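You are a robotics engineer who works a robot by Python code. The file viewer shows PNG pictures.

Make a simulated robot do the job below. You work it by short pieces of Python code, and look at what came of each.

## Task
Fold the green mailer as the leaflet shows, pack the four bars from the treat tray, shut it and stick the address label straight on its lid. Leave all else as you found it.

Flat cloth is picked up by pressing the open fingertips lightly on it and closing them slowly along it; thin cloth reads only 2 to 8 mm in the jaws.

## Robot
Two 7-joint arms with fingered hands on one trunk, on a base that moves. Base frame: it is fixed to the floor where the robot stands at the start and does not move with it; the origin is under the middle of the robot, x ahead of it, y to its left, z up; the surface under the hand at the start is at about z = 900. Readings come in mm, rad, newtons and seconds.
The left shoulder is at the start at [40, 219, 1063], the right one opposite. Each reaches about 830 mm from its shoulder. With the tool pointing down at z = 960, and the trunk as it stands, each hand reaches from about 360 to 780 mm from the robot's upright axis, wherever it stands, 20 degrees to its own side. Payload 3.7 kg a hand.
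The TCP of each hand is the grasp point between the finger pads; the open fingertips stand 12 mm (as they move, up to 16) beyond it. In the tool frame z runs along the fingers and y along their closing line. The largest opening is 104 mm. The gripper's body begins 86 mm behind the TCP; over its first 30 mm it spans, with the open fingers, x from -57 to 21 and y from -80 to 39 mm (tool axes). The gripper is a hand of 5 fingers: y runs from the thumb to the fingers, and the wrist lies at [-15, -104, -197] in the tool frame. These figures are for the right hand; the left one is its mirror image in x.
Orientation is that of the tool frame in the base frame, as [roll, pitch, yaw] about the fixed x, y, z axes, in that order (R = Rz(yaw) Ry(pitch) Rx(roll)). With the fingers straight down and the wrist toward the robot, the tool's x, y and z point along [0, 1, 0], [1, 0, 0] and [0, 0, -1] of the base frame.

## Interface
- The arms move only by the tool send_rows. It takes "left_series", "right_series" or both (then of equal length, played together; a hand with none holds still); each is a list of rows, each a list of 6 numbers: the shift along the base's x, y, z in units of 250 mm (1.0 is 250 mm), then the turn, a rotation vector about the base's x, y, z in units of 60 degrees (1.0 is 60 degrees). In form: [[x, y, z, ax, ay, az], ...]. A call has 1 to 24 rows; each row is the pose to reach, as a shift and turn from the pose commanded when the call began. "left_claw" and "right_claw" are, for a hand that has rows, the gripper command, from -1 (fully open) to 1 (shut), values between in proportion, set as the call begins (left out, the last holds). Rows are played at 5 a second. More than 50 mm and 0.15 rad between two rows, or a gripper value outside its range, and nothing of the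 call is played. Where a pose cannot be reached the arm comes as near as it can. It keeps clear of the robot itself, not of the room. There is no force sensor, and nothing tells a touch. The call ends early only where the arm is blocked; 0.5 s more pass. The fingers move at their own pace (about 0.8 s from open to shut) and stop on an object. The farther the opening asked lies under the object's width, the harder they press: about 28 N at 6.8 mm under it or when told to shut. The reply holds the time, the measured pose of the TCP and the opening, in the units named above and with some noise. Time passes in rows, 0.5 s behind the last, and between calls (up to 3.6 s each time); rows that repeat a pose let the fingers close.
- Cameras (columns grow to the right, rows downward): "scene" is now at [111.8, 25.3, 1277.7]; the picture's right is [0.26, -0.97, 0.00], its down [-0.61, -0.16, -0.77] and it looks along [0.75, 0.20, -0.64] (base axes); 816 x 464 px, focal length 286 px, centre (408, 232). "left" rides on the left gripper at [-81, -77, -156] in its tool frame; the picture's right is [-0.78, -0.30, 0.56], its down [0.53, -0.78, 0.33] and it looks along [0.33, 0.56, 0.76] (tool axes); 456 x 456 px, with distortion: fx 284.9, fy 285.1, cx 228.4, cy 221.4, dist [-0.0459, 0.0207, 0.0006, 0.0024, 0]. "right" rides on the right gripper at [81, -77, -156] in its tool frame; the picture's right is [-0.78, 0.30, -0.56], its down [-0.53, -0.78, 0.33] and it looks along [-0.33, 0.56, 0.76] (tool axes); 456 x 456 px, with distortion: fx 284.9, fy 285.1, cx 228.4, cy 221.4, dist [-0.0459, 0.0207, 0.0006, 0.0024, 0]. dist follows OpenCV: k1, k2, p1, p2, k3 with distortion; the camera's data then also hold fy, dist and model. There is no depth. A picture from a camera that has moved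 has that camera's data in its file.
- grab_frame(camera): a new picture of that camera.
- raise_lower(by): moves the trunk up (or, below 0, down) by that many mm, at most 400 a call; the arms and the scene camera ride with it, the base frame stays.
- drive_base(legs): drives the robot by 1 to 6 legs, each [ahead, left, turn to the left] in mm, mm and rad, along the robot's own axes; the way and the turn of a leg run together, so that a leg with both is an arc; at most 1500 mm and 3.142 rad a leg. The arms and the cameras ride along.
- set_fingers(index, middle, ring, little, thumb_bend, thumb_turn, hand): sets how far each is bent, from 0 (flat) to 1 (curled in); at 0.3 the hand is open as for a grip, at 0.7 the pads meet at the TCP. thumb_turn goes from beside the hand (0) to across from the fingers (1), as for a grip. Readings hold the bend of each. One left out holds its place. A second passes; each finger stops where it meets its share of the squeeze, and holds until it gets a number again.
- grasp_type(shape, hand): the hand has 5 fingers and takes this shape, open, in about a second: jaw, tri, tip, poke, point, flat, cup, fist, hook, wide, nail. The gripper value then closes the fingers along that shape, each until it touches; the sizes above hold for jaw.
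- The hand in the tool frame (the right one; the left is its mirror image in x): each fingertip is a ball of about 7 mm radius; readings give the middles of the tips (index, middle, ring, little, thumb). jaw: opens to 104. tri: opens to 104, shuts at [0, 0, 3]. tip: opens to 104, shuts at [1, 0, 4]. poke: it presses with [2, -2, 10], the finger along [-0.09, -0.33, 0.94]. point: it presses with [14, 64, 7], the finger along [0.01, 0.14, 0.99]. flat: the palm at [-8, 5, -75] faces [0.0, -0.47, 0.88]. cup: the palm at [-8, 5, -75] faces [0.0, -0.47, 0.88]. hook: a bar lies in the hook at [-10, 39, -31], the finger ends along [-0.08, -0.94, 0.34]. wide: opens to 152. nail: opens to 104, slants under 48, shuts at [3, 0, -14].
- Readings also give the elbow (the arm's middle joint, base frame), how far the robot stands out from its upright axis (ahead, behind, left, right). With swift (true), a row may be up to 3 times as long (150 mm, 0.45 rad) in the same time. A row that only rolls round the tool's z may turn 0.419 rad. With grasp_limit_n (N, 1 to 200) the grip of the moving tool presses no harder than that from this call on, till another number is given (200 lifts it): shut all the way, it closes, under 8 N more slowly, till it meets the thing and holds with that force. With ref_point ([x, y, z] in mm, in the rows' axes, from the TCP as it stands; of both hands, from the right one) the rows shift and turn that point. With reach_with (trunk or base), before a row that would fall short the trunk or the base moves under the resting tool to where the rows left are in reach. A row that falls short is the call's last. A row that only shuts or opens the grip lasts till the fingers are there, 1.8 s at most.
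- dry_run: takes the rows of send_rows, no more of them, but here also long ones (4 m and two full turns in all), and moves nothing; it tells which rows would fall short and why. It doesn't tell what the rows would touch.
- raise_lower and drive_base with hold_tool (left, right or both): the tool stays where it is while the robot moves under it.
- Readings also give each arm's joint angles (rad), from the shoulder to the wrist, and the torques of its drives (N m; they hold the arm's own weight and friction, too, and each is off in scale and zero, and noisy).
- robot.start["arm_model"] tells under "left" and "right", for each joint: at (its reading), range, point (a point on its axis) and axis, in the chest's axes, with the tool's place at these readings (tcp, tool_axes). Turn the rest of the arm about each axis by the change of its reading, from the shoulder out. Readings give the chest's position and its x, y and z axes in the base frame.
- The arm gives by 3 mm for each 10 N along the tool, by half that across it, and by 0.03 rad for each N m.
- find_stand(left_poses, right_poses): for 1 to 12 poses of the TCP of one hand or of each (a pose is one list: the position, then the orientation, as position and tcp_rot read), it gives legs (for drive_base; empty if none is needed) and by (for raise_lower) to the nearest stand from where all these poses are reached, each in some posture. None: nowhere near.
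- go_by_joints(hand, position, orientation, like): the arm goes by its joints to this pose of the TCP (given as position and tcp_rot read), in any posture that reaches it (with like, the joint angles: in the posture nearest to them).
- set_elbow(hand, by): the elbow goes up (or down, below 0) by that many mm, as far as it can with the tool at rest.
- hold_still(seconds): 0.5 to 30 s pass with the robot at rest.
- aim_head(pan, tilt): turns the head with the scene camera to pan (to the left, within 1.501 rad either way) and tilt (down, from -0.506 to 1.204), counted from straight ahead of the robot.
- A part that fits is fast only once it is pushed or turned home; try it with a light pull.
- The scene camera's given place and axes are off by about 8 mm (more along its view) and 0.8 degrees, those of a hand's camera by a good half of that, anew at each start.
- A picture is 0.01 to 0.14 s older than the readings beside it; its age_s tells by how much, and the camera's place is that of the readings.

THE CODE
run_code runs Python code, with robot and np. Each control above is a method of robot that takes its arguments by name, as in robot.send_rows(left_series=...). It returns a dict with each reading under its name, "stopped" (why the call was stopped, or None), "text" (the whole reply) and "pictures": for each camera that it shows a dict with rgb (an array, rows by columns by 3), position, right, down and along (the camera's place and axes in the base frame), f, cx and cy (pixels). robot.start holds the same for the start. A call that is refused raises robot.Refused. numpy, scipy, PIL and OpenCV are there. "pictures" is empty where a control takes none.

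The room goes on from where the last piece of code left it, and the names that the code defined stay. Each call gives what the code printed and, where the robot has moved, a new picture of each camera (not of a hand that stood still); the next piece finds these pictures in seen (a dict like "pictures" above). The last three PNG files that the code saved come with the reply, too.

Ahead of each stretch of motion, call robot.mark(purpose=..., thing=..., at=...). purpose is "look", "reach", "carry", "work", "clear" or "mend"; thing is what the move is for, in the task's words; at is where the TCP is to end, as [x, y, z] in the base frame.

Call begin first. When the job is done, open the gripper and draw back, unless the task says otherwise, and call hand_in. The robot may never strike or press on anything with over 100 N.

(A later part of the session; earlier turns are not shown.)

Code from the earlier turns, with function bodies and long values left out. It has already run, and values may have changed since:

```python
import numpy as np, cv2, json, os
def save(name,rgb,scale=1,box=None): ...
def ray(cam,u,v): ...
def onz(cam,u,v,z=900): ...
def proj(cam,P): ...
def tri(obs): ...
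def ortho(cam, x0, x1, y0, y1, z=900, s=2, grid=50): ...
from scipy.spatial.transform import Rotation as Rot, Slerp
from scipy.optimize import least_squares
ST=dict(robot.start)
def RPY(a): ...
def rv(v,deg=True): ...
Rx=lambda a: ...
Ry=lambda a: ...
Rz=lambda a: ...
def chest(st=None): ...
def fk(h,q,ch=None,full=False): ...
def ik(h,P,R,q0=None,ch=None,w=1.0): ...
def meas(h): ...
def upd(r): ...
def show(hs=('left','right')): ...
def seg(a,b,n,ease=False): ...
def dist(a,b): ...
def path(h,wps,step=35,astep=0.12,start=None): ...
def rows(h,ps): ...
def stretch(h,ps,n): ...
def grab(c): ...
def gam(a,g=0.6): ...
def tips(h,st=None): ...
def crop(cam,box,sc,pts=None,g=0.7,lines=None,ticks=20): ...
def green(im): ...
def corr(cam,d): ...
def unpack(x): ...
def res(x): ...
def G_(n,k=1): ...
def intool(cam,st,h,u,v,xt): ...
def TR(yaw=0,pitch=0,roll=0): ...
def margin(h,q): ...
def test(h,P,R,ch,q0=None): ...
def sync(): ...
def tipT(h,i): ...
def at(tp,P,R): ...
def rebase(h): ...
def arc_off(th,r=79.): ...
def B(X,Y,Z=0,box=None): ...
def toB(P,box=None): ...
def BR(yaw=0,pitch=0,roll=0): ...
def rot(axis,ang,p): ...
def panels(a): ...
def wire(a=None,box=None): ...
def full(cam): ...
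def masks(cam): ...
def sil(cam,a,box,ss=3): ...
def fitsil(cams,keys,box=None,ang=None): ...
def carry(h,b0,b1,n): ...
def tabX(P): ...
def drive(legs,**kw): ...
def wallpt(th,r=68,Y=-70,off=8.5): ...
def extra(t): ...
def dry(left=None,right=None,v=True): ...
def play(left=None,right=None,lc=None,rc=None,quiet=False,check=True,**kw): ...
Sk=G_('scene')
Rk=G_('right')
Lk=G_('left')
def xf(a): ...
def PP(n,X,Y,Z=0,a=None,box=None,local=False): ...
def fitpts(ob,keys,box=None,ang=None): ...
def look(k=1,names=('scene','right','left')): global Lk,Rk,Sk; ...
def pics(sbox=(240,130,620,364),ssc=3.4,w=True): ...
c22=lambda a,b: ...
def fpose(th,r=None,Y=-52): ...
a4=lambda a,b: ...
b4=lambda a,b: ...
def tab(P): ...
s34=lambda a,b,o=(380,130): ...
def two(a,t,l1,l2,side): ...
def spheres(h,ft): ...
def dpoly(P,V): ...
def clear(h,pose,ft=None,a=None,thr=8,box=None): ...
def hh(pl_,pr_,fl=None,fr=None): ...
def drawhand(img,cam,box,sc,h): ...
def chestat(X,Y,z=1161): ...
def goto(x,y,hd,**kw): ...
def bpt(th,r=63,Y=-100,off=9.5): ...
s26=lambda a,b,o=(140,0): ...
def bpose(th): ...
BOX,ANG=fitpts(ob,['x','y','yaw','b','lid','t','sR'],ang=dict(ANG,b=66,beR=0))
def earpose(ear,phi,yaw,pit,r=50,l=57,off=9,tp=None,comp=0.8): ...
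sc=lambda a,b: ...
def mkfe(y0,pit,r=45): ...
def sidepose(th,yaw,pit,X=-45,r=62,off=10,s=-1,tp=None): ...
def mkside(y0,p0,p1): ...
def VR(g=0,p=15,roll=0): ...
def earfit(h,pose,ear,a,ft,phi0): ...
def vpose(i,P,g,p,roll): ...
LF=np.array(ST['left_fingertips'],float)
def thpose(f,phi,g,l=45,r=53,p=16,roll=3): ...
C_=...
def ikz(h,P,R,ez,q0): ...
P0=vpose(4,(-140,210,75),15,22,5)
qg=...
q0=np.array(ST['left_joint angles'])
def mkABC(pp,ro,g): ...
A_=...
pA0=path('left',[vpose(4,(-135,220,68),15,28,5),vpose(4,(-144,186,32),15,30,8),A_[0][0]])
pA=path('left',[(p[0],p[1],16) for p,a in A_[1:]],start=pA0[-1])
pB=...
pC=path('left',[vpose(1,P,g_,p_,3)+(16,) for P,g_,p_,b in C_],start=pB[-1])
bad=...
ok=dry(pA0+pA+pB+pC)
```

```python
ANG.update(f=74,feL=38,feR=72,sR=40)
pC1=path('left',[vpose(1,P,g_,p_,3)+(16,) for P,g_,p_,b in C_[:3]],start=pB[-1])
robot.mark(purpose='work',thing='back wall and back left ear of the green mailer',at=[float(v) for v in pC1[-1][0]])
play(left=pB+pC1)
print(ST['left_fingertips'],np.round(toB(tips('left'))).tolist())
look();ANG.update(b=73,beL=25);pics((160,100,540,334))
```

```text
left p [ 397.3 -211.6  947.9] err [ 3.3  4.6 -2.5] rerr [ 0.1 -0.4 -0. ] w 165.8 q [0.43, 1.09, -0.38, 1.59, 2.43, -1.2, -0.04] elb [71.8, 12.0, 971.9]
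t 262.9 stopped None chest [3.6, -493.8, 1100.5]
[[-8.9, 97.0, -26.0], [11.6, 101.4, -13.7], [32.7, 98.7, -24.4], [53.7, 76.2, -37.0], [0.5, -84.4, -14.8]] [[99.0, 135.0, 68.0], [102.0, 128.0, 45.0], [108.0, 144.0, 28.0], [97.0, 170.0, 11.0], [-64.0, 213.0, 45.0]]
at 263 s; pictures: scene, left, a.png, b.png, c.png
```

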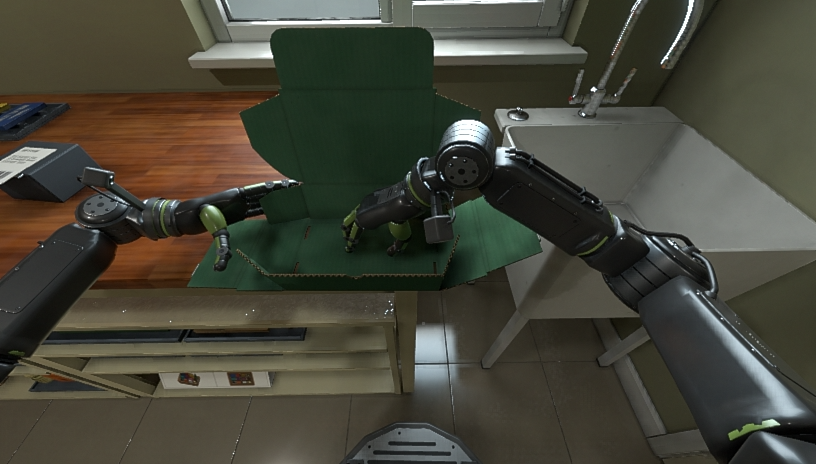

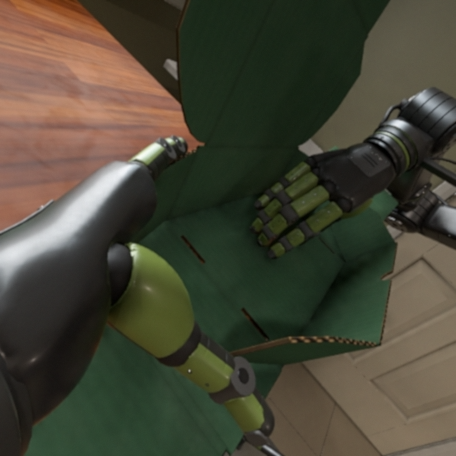

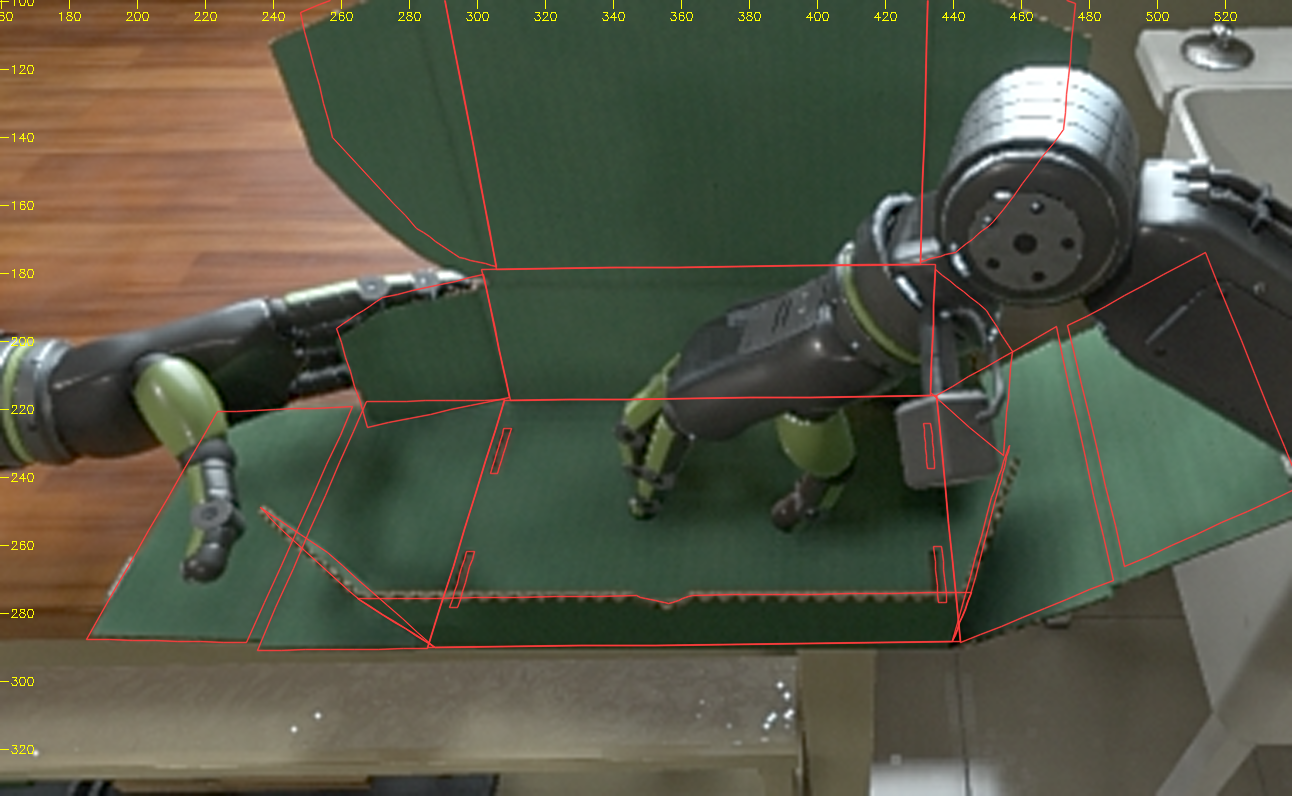

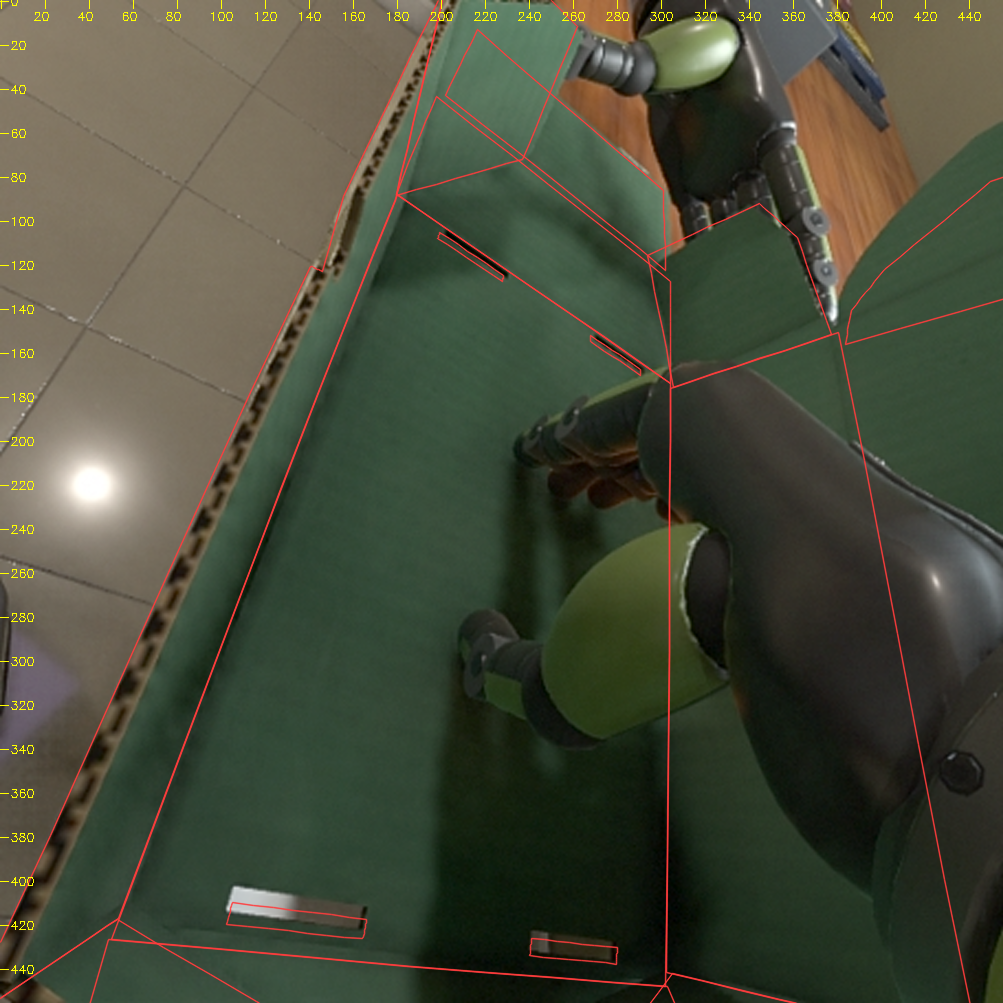

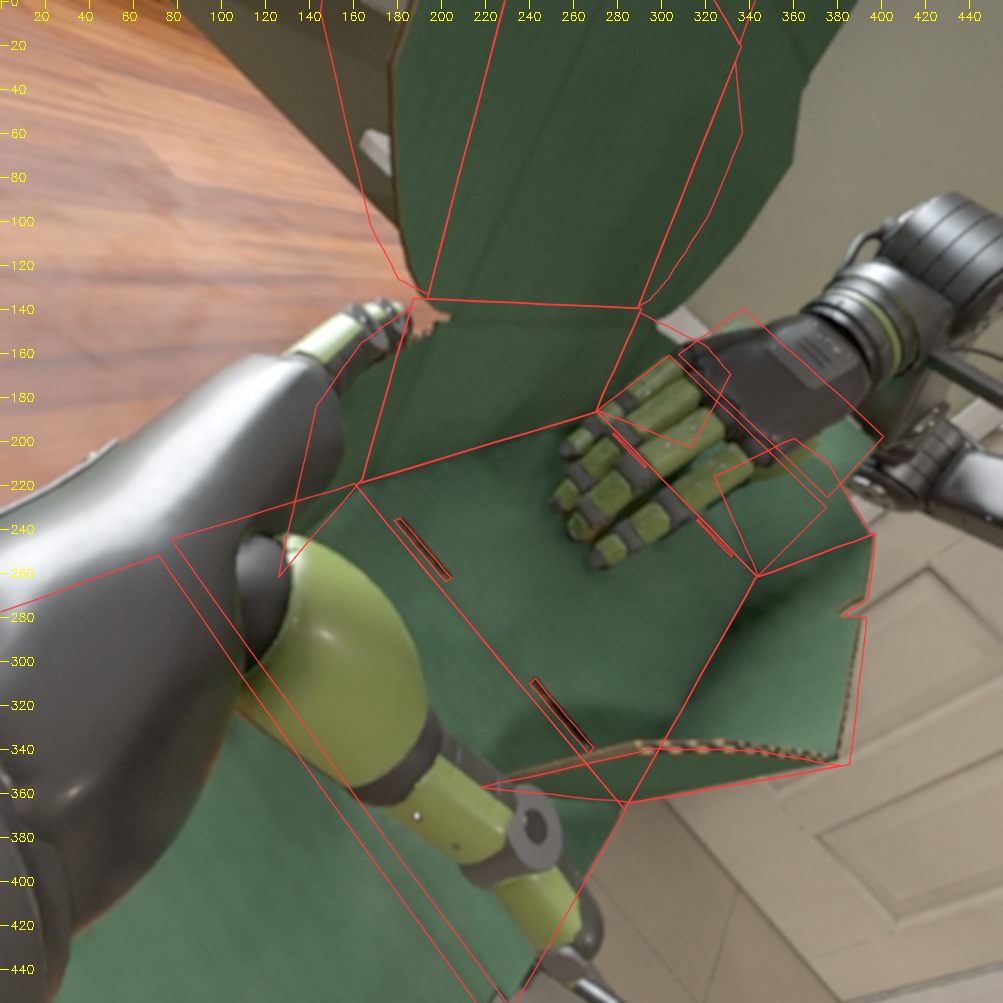

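```python
pC2=path('left',[vpose(1,(96,127,50),-15,16,3)+(16,),vpose(1,(96,127,50),-2.5,16,3)+(12,)])
robot.mark(purpose='reach',thing='left corners of the green mailer',at=[float(v) for v in pC2[-1][0]])
play(left=pC2)
print(ST['left_fingertips'],np.round(toB(tips('left'))).tolist())
look();ANG.update(b=80,beL=55,feL=55,f=77);pics((160,100,540,334))
```

```text
left p [ 393.3 -256.5  951.4] err [ 1.6  3.5 -1.7] rerr [-0.2 -0.2  0.4] w 166.2 q [-0.09, 1.26, -0.12, 2.08, 2.38, -0.43, 0.13] elb [-2.5, 28.0, 1006.2]
t 264.2 stopped None chest [2.6, -494.5, 1103.7]
[[-8.0, 97.4, -24.8], [10.8, 106.7, -19.2], [32.7, 98.7, -24.4], [53.7, 76.2, -37.0], [0.5, -84.4, -14.8]] [[92.0, 134.0, 69.0], [102.0, 133.0, 50.0], [96.0, 144.0, 30.0], [75.0, 163.0, 12.0], [-89.0, 136.0, 48.0]]
at 264 s; pictures: scene, left, a.png, b.png, c.png
```

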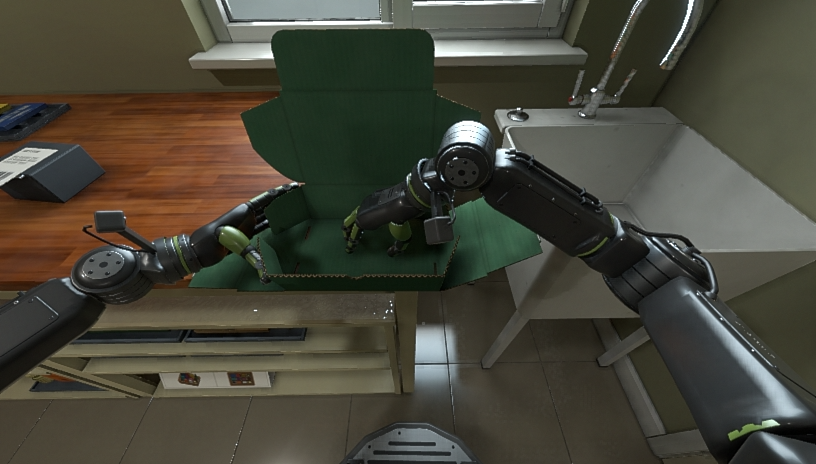

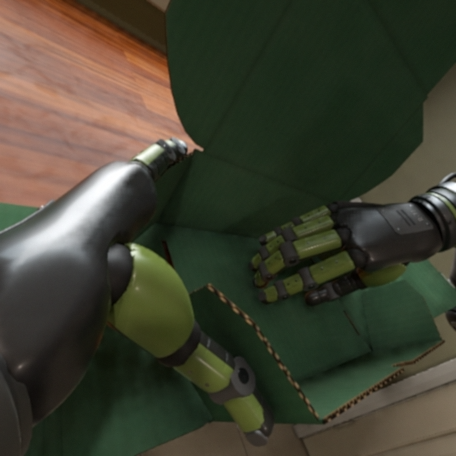

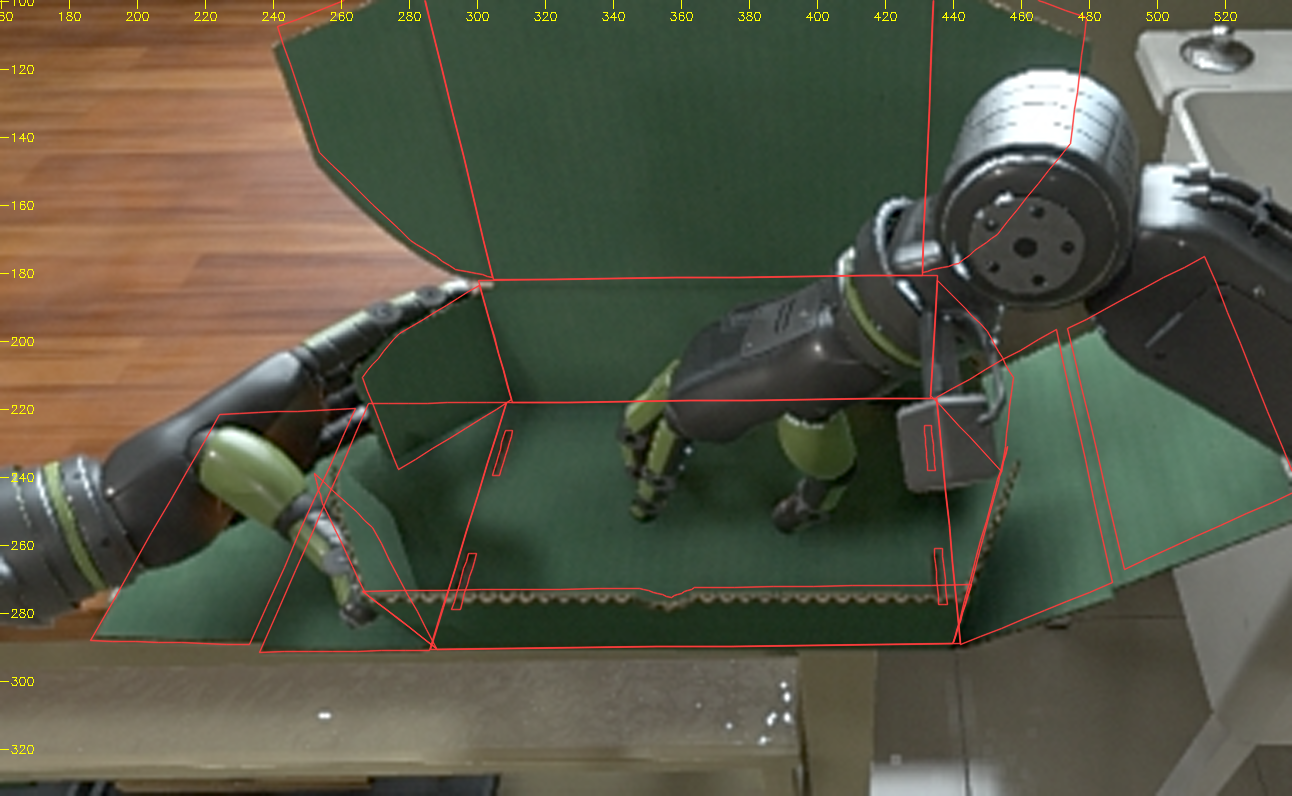

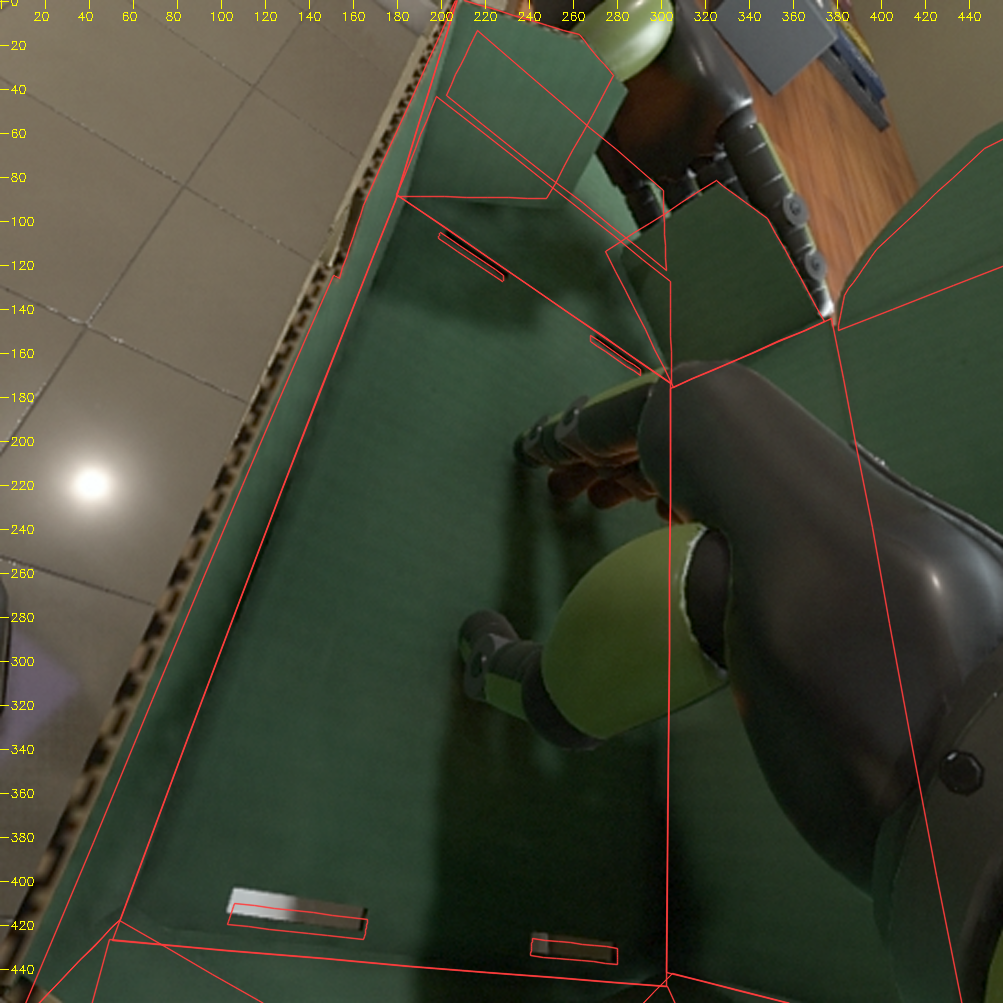

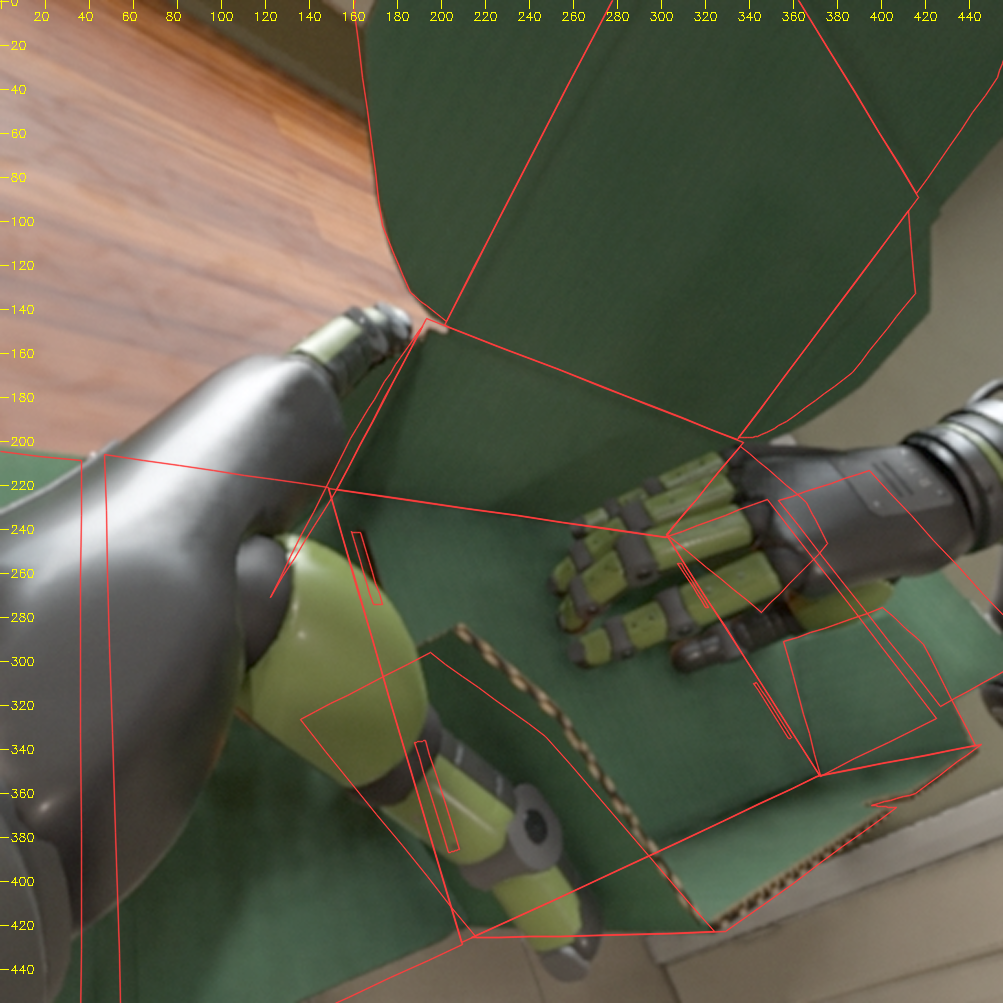

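```python
ANG.update(b=81,beL=47,feL=64,f=75,sR=35,feR=71,beR=74,lid=-4)
RF=np.array([[5.9,57.5,3.3],[-10.6,58.9,4.2],[-27,60,0],[-44,57.1,-18.9],[1,-11.5,1.8]])
def inpose(th,psi,rho,yaw,pit,X=0,s=-1,ft=None,ang=None,box=None):
    ft=RF if ft is None else ft;n='R' if s<0 else 'L';a=dict(ANG if ang is None else ang);a['s'+n]=th;a['i'+n]=psi
    return at(ft[1],PP('i'+n,X,s*(210+rho),-9.3,a),BR(yaw,pit)),a
def rollpose(psi,zt,yaw=90,X=0,s=-1,ft=None,th=90,yw=133.3):
    ft=RF if ft is None else ft
    def f(x):
        p,a=inpose(th,psi,x[0],yaw,x[1],X,s,ft);t=toB(p[0]+p[1]@ft[4]);return [t[1]-s*yw,t[2]-zt]
    x=least_squares(f,[45,90-.7*psi]).x;return inpose(th,psi,x[0],yaw,x[1],X,s,ft)+(x,)
mid=lambda P,yaw,pit:at(RF[1],B(*P),BR(yaw,pit))
R1=[inpose(*v) for v in((33,0,60,72,66),(48,2,57,76,68),(62,8,53,80,70),(76,16,48,85,72))]
R2=[rollpose(psi,zt) for psi,zt in((28,60),(45,58),(60,56),(75,52),(90,47),(105,42),(120,37),(134,33))]
pr0=path('right',[mid((2,28,45),80,2),mid((0,10,120),80,5),mid((-5,-120,165),78,25),mid((-8,-262,160),74,48),mid((-8,-284,100),72,63),mid((-3,-262,70),72,66),R1[0][0]])
for p in pr0: print(np.round(toB(p[0]+p[1]@RF[1])),'wr',np.round(toB(p[0]+p[1]@[-15,-104,-197])),clear('right',p,ft=RF,thr=8))
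for v in R1+R2:
    p,a=v[:2];a=dict(a,feR=90,beR=90)
    print(a['sR'],a['iR'],np.round(v[2]) if len(v)>2 else '',np.round(toB(p[0]+RF[[1,4]]@p[1].T)).astype(int).tolist(),'wr',np.round(toB(p[0]+p[1]@[-15,-104,-197])),clear('right',p,ft=RF,a=a,thr=6))
pr1=path('right',[(v[0][0],v[0][1],16) for v in R1[1:]+R2[:1]],start=pr0[-1]);pr2=path('right',[(v[0][0],v[0][1],12) for v in R2[1:]],start=pr1[-1])
print(len(pr0),len(pr1),len(pr2));dry(None,pr0+pr1+pr2)
```

```text
[ 5. 27. 23.] wr [ -20. -141.  219.] 
[ 2. 28. 45.] wr [ -23. -140.  240.] 
[ 1. 22. 70.] wr [ -24. -149.  262.] 
[ 1. 16. 95.] wr [ -26. -159.  284.] 
[  0.  10. 120.] wr [ -27. -168.  306.] 
[ -1. -22. 131.] wr [ -33. -215.  301.] 
[ -2. -54. 143.] wr [ -38. -261.  295.] 
[ -4. -87. 154.] wr [ -44. -305.  287.] 
[  -5. -120.  165.] wr [ -49. -348.  279.] 
[  -5. -155.  164.] wr [ -56. -392.  254.] 
[  -6. -190.  163.] wr [ -63. -434.  228.] 
[  -7. -226.  162.] wr [ -69. -474.  201.] 
[  -8. -262.  160.] wr [ -75. -512.  174.] 
[  -8. -269.  140.] wr [ -78. -518.  131.] 
[  -8. -276.  120.] wr [ -80. -523.   89.] 
[  -8. -284.  100.] wr [ -82. -526.   46.] 
[  -5. -273.   85.] wr [ -79. -514.   25.] index/iR:7
[  -3. -262.   70.] wr [ -76. -501.    3.] 
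[   0. -252.   72.] wr [ -73. -491.    5.] index/iR:5 middle/iR:6
33 0  [[0, -252, 72], [-21, -277, 8]] wr [ -73. -491.    5.] index/iR:-0 middle/iR:1 ring/iR:3
48 2  [[0, -225, 102], [-18, -250, 37]] wr [ -56. -467.   26.] index/iR:-0 middle/iR:1 ring/iR:5
62 8  [[0, -191, 123], [-16, -215, 57]] wr [ -38. -433.   38.] index/iR:-0 middle/iR:1
76 16  [[0, -152, 132], [-14, -174, 66]] wr [ -17. -393.   39.] index/iR:1 middle/iR:1
90 28 [42. 74.] [[0, -111, 127], [-12, -133, 60]] wr [   4. -350.   27.] thumb/sR:1 middle/iR:1 index/iR:2 ring/iR:5 thumb/feR:5
90 45 [40. 64.] [[0, -100, 120], [-12, -133, 58]] wr [   4. -353.   63.] thumb/sR:1 middle/iR:1 index/iR:1 thumb/feR:5 ring/iR:5
90 60 [39. 56.] [[0, -92, 113], [-12, -133, 56]] wr [   4. -350.   92.] thumb/sR:1 middle/iR:1 index/iR:1 thumb/feR:5 ring/iR:5
90 75 [38. 49.] [[0, -85, 104], [-12, -133, 52]] wr [   4. -344.  112.] thumb/sR:1 index/iR:1 middle/iR:1 thumb/feR:5 ring/iR:5
90 90 [39. 43.] [[0, -80, 93], [-12, -133, 47]] wr [   4. -337.  129.] thumb/sR:1 index/iR:1 middle/iR:1 thumb/feR:4 ring/iR:5
90 105 [43. 36.] [[0, -75, 81], [-12, -133, 42]] wr [   4. -325.  149.] index/iR:0 thumb/sR:1 middle/iR:1 thumb/feR:4 ring/iR:5
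90 120 [52. 25.] [[0, -69, 65], [-12, -133, 37]] wr [   4. -301.  178.] index/iR:0 thumb/sR:1 middle/iR:1 thumb/feR:4 ring/iR:4
90 134 [67. 10.] [[0, -63, 42], [-12, -133, 33]] wr [   4. -257.  214.] index/iR:0 thumb/sR:1 middle/iR:1 thumb/feR:4 ring/iR:4
19 12 13
every row is in reach
at 264 s; pictures: scene
```

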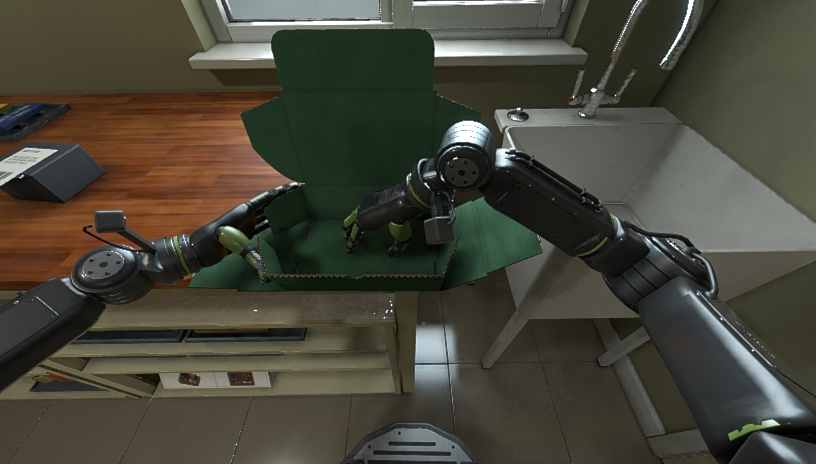

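```python
robot.mark(purpose='reach',thing='right inner panel of the green mailer',at=[float(v) for v in pr0[-2][0]])
play(right=pr0[:-1])
print(ST['right_fingertips'],ST['left_fingertips'],np.round(toB(tips('left'))).tolist())
look();pics((160,100,540,334))
```

```text
right p [ 425.9 -658.1  919.6] err [-2.6 -0.7 -0.3] rerr [-0.  -0.1  0. ] w 68.8 q [0.04, 0.56, 0.2, 1.74, 2.3, -1.3, -1.33] elb [112.1, -879.2, 836.9]
t 269.0 stopped None chest [3.0, -495.5, 1102.3]
[[5.3, 58.8, 3.2], [-10.5, 58.9, 3.0], [-26.7, 60.6, 0.0], [-44.2, 57.1, -18.9], [1.0, -24.4, 2.5]] [[-11.1, 95.5, -24.0], [9.6, 105.5, -20.1], [32.7, 98.7, -24.4], [53.7, 76.2, -37.0], [0.5, -84.4, -14.8]] [[89.0, 129.0, 72.0], [100.0, 130.0, 51.0], [95.0, 141.0, 30.0], [75.0, 160.0, 12.0], [-90.0, 133.0, 49.0]]
at 269 s; pictures: scene, right, a.png, b.png, c.png
```

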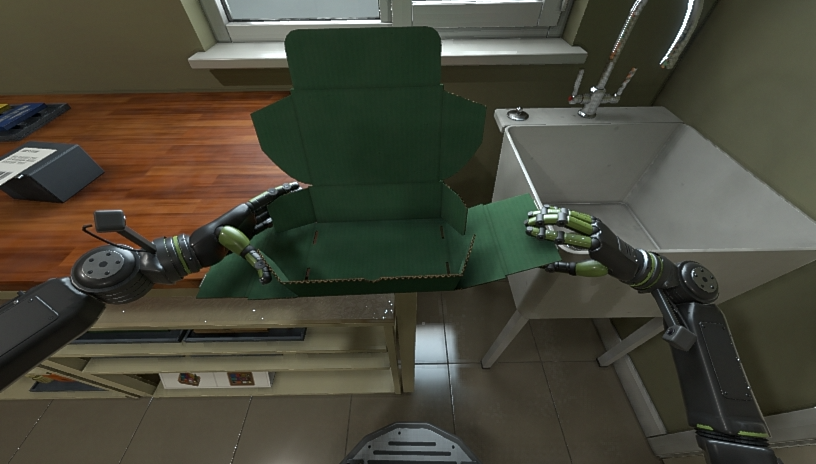

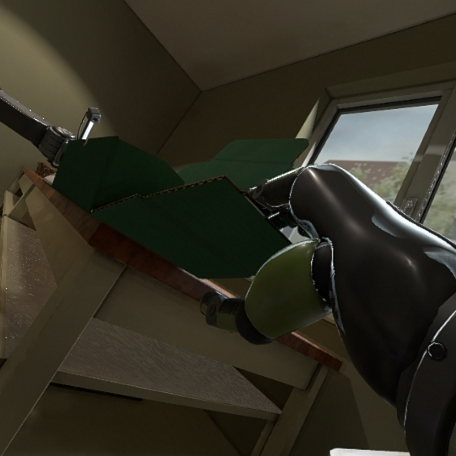

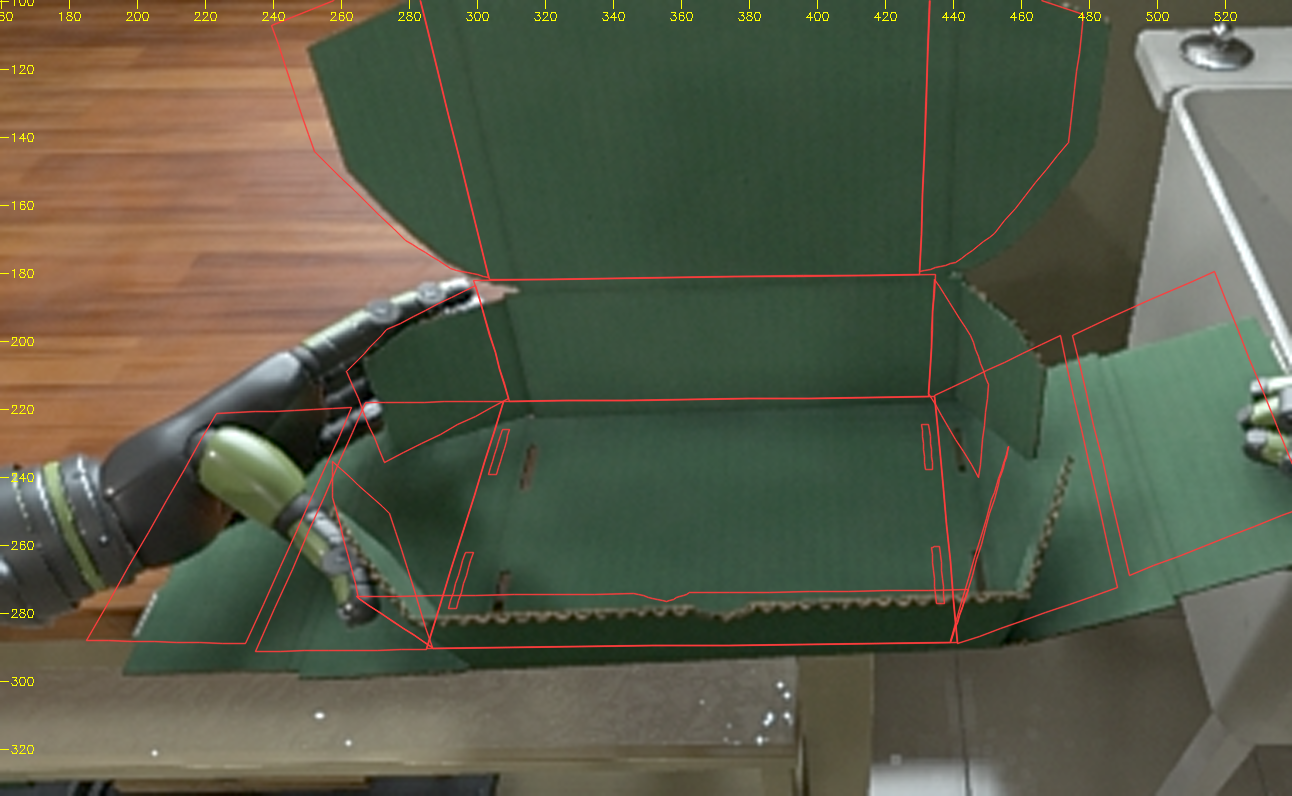

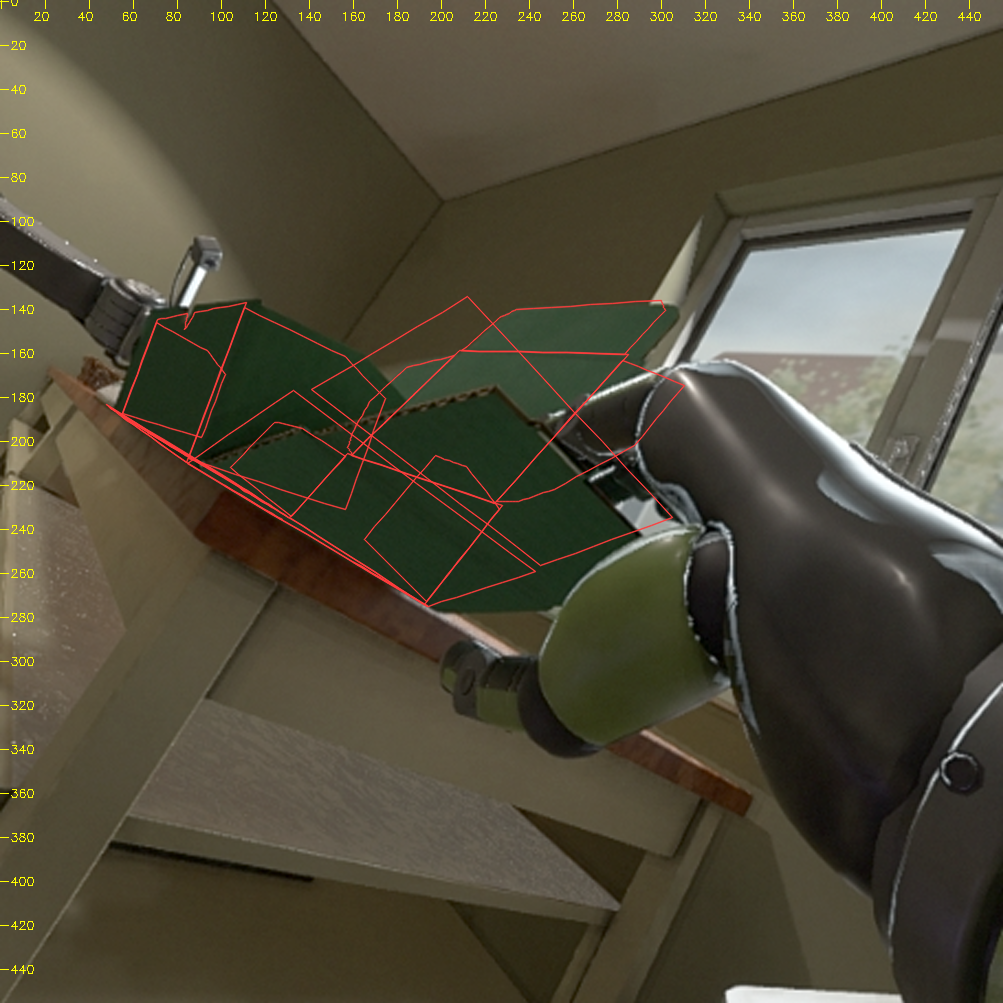

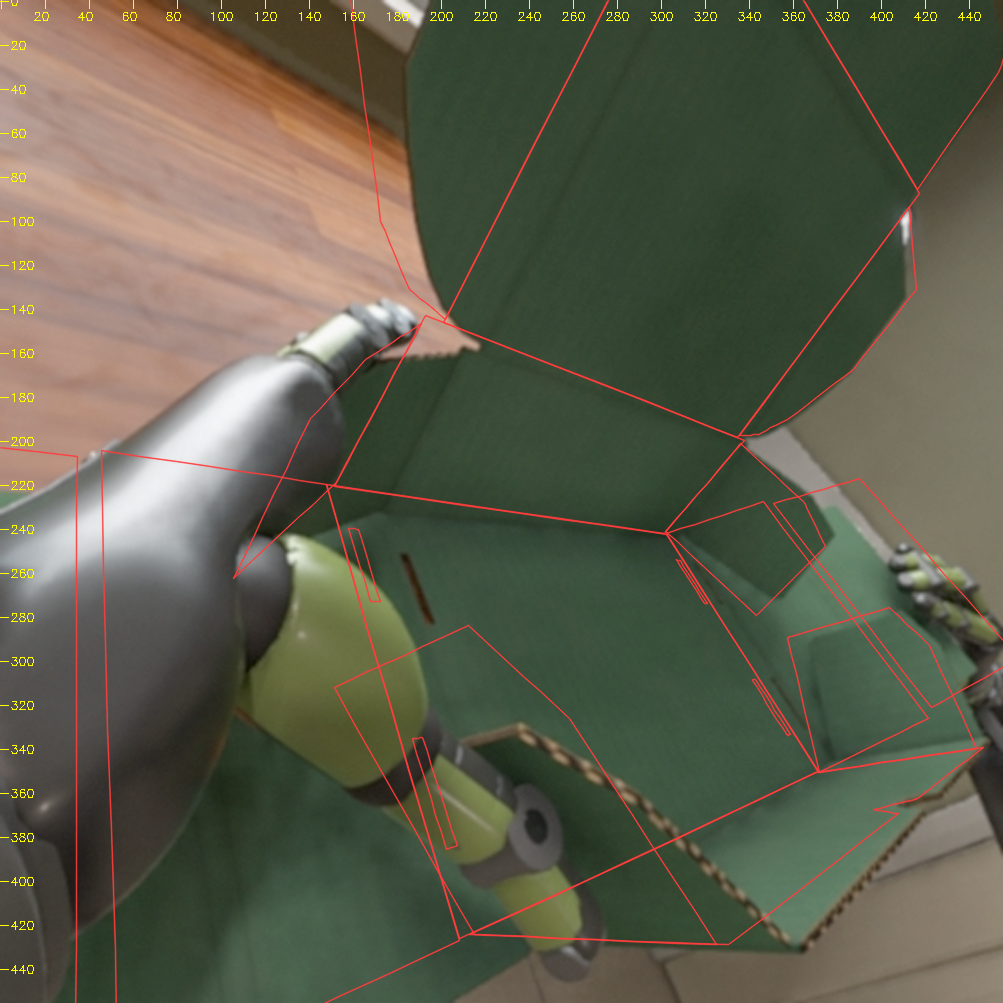

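```python
sc=lambda a,b:s34(a,b,(160,100))
ob=[(Sk,'floor',42,117.5,sc(528,468)),(Sk,'floor',42,-117.5,sc(960,450)),(Sk,'floor',80,120.5,sc(533,417)),(Sk,'f',-159,-120.5,sc(1028,597)),(Sk,'f',-159,120.5,sc(418,620)),(Sk,'f',-148,0,sc(728,616)),
(Sk,'b',159.5,-116,sc(955,274)),(Sk,'b',159.5,114,sc(518,292)),(Sk,'iL',-73.5,286.5,sc(123,673)),(Sk,'sL',-80.5,203.5,sc(298,678)),(Sk,'sR',-80.5,-203.5,sc(1175,602)),(Sk,'iR',73.5,-286.5,sc(1255,318)),
(Lk,'floor',42,117.5,c22(418,589)),(Lk,'b',159.5,114,c22(480,347)),(Lk,'f',-159,120.5,c22(805,950)),(Rk,'iR',-73.5,-286.5,c22(497,388)),
(Sk,'feR',-141,-196,sc(1072,456)),(Sk,'beR',82,-196,sc(1036,457)),(Sk,'beR',141,-196,sc(1046,365)),(Lk,'feL',-141,196,c22(520,727)),(Sk,'beL',82,196,sc(400,455)),(Sk,'lfL',285,181.5,sc(309,50))]
b_,a_=fitpts(ob,['x','y','yaw','f','b','sR','iR','feR','beR','feL','beL','lid']);print(b_,{k:round(float(v),1) for k,v in a_.items()},toB(b_['c']))
BOX0=dict(BOX);BOX.update(b_);ANG.update(a_);pics((200,100,580,334))
print(np.round(toB(tips('left'))).tolist(),np.round(toB(tips('right'))).tolist(),ST['right_bend'])
```

```text
res [[0.9, -0.5], [1.0, -0.1], [1.2, -0.5], [0.9, -2.0], [-2.0, -1.2], [-0.5, -1.2], [1.3, -0.7], [0.3, -1.6], [-1.2, -0.3], [-0.5, 0.0], [1.7, -0.8], [2.4, -0.4], [-0.9, 0.4], [-0.2, -0.5], [3.4, 0.7], [-0.2, 0.0], [0.3, -1.1], [-0.0, 2.7], [0.4, 0.3], [-0.4, -0.2], [-0.7, 0.3], [-0.6, -4.8]]
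{'c': array([ 409.3, -393.9,  902. ]), 'yaw': np.float64(9.294569538449737)} {'f': 76.4, 'feL': 49.3, 'feR': 65.9, 'b': 76.1, 'lid': -0.1, 't': -2.0, 'beR': 67.2, 'sR': 26.9, 'beL': 30.6, 'iR': -9.8} [ -7.3 -21.3   0. ]
[[102.0, 147.0, 72.0], [113.0, 148.0, 51.0], [108.0, 159.0, 30.0], [88.0, 178.0, 12.0], [-77.0, 158.0, 49.0]] [[-22.0, -236.0, 70.0], [-7.0, -242.0, 70.0], [7.0, -249.0, 73.0], [17.0, -273.0, 77.0], [-30.0, -270.0, -6.0]] [0.3, 0.3, 0.3, 0.3, 0.57, 1.0]
at 269 s; pictures: a.png, b.png, c.png
```

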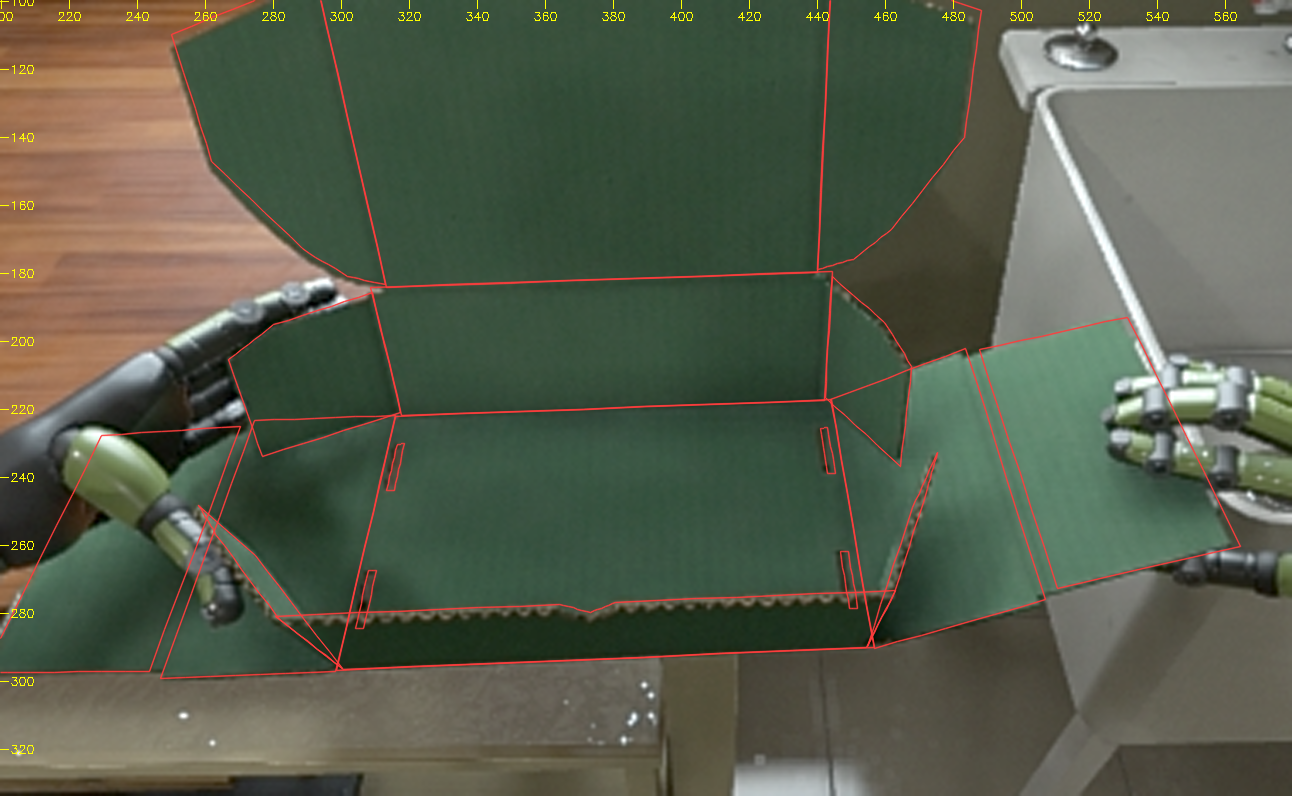

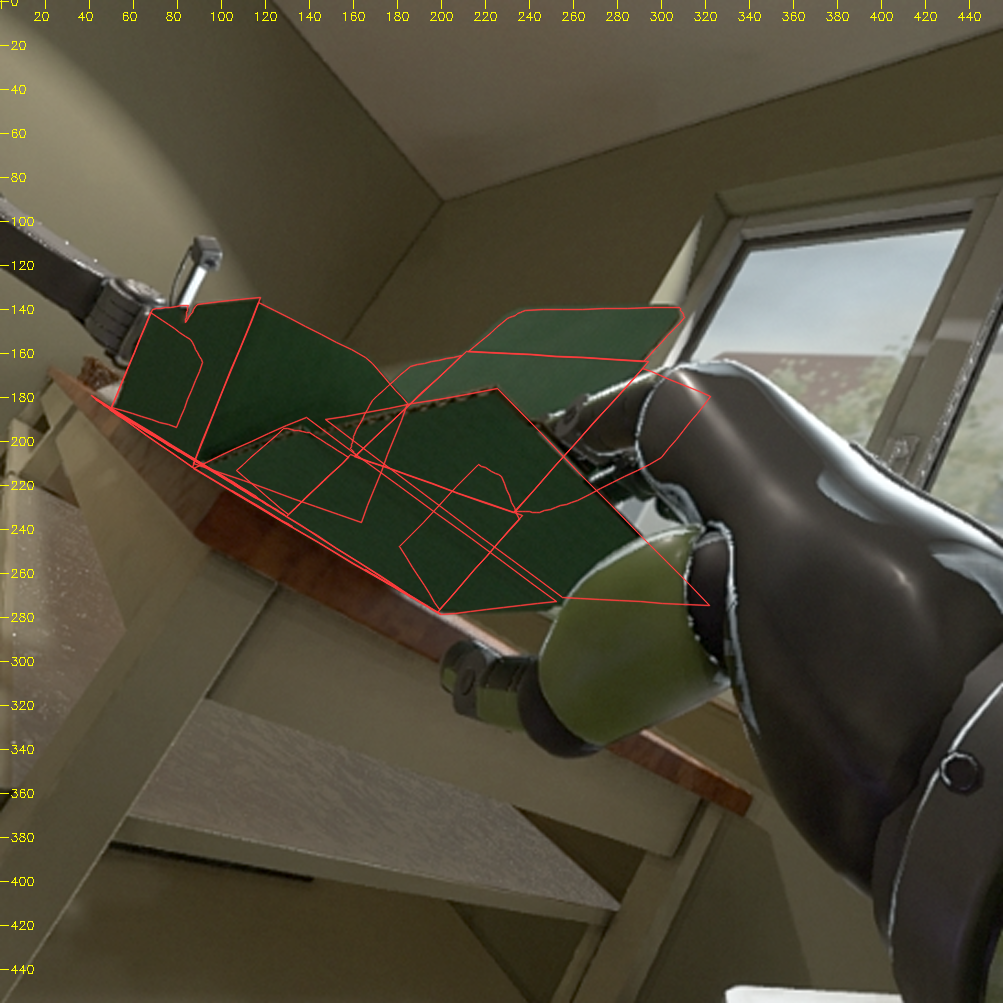

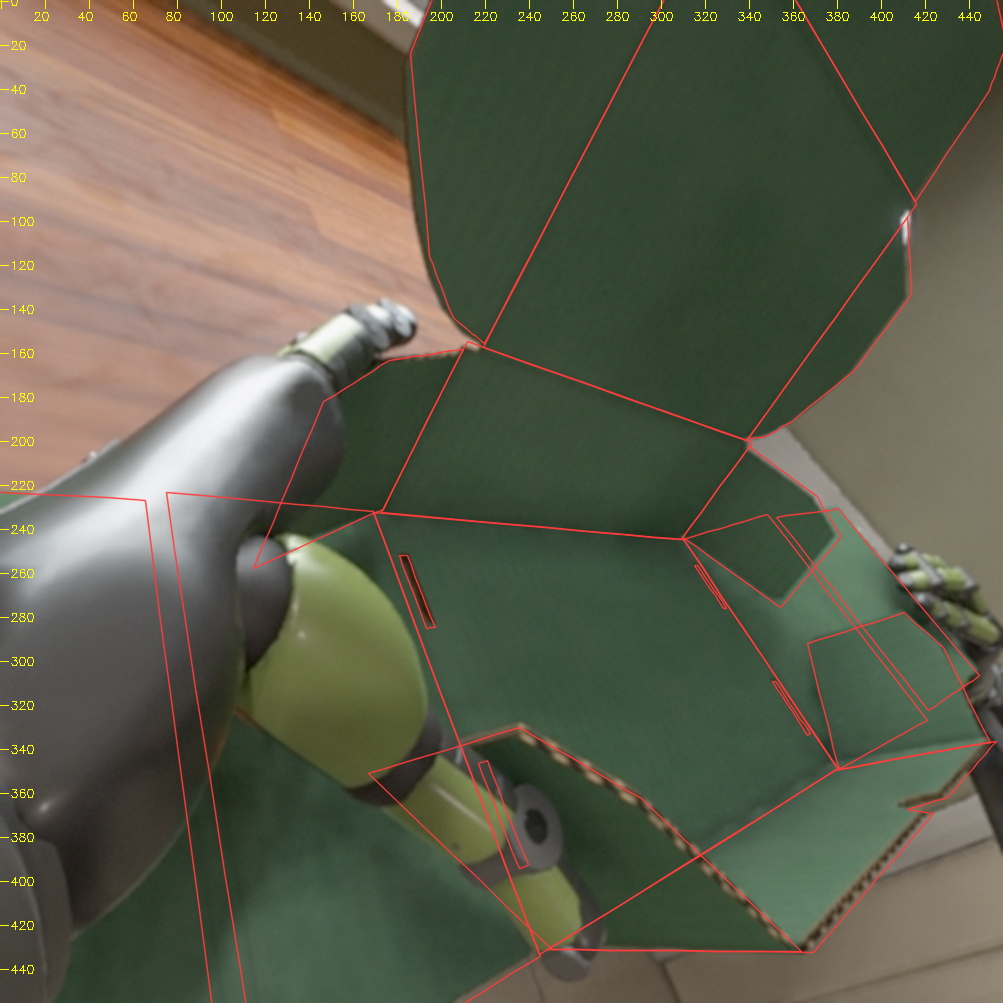

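```python
ANG.update(sR=31,iR=-4)
ft=np.array(ST['right_fingertips'])
pm=path('right',[mid((-7,-256,105),70,66),mid((-7,-292,108),70,66),mid((-7,-303,80),70,66),mid((-5,-296,50),70,66),mid((-2,-262,50),70,66)],step=30)
for p in pm: print(np.round(toB(p[0]+p[1]@RF[1])),'wr',np.round(toB(p[0]+p[1]@[-15,-104,-197],BOX0)),clear('right',p,ft=ft,thr=10))
robot.mark(purpose='mend',thing='right inner panel of the green mailer',at=[float(v) for v in pm[-1][0]])
play(right=pm)
r=upd(robot.set_fingers(thumb_bend=0.65,hand='right'))
print(ST['right_fingertips'],ST['right_bend'])
look();pics((200,100,580,334))
```

```text
[  -6. -248.   88.] wr [ -77. -509.   21.] index/iR:4 ring/iR:6 middle/iR:7 indexP/iR:10
[  -7. -256.  105.] wr [ -78. -517.   38.] 
[  -7. -274.  106.] wr [ -78. -535.   40.] 
[  -7. -292.  108.] wr [ -77. -553.   41.] 
[  -7. -298.   94.] wr [ -77. -558.   27.] 
[  -7. -303.   80.] wr [ -77. -564.   13.] 
[  -6. -300.   65.] wr [ -76. -560.   -2.] 
[  -5. -296.   50.] wr [ -75. -557.  -17.] 
[  -3. -279.   50.] wr [ -74. -539.  -17.] 
[  -2. -262.   50.] wr [ -73. -522.  -17.] 
right p [ 432.3 -678.7  897.5] err [-1.8 -0.6 -2.4] rerr [-0.1 -0.  -0. ] w 68.8 q [0.05, 0.56, 0.21, 1.63, 2.32, -1.38, -1.4] elb [115.3, -880.4, 839.1]
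t 271.5 stopped None chest [3.1, -495.5, 1102.4]
[[5.3, 58.8, 3.2], [-10.5, 58.9, 3.0], [-26.7, 60.6, 0.0], [-44.2, 57.1, -18.9], [-0.1, -15.3, 3.1]] [0.3, 0.3, 0.3, 0.3, 0.64, 1.0]
at 272 s; pictures: scene, right, a.png, b.png, c.png
```

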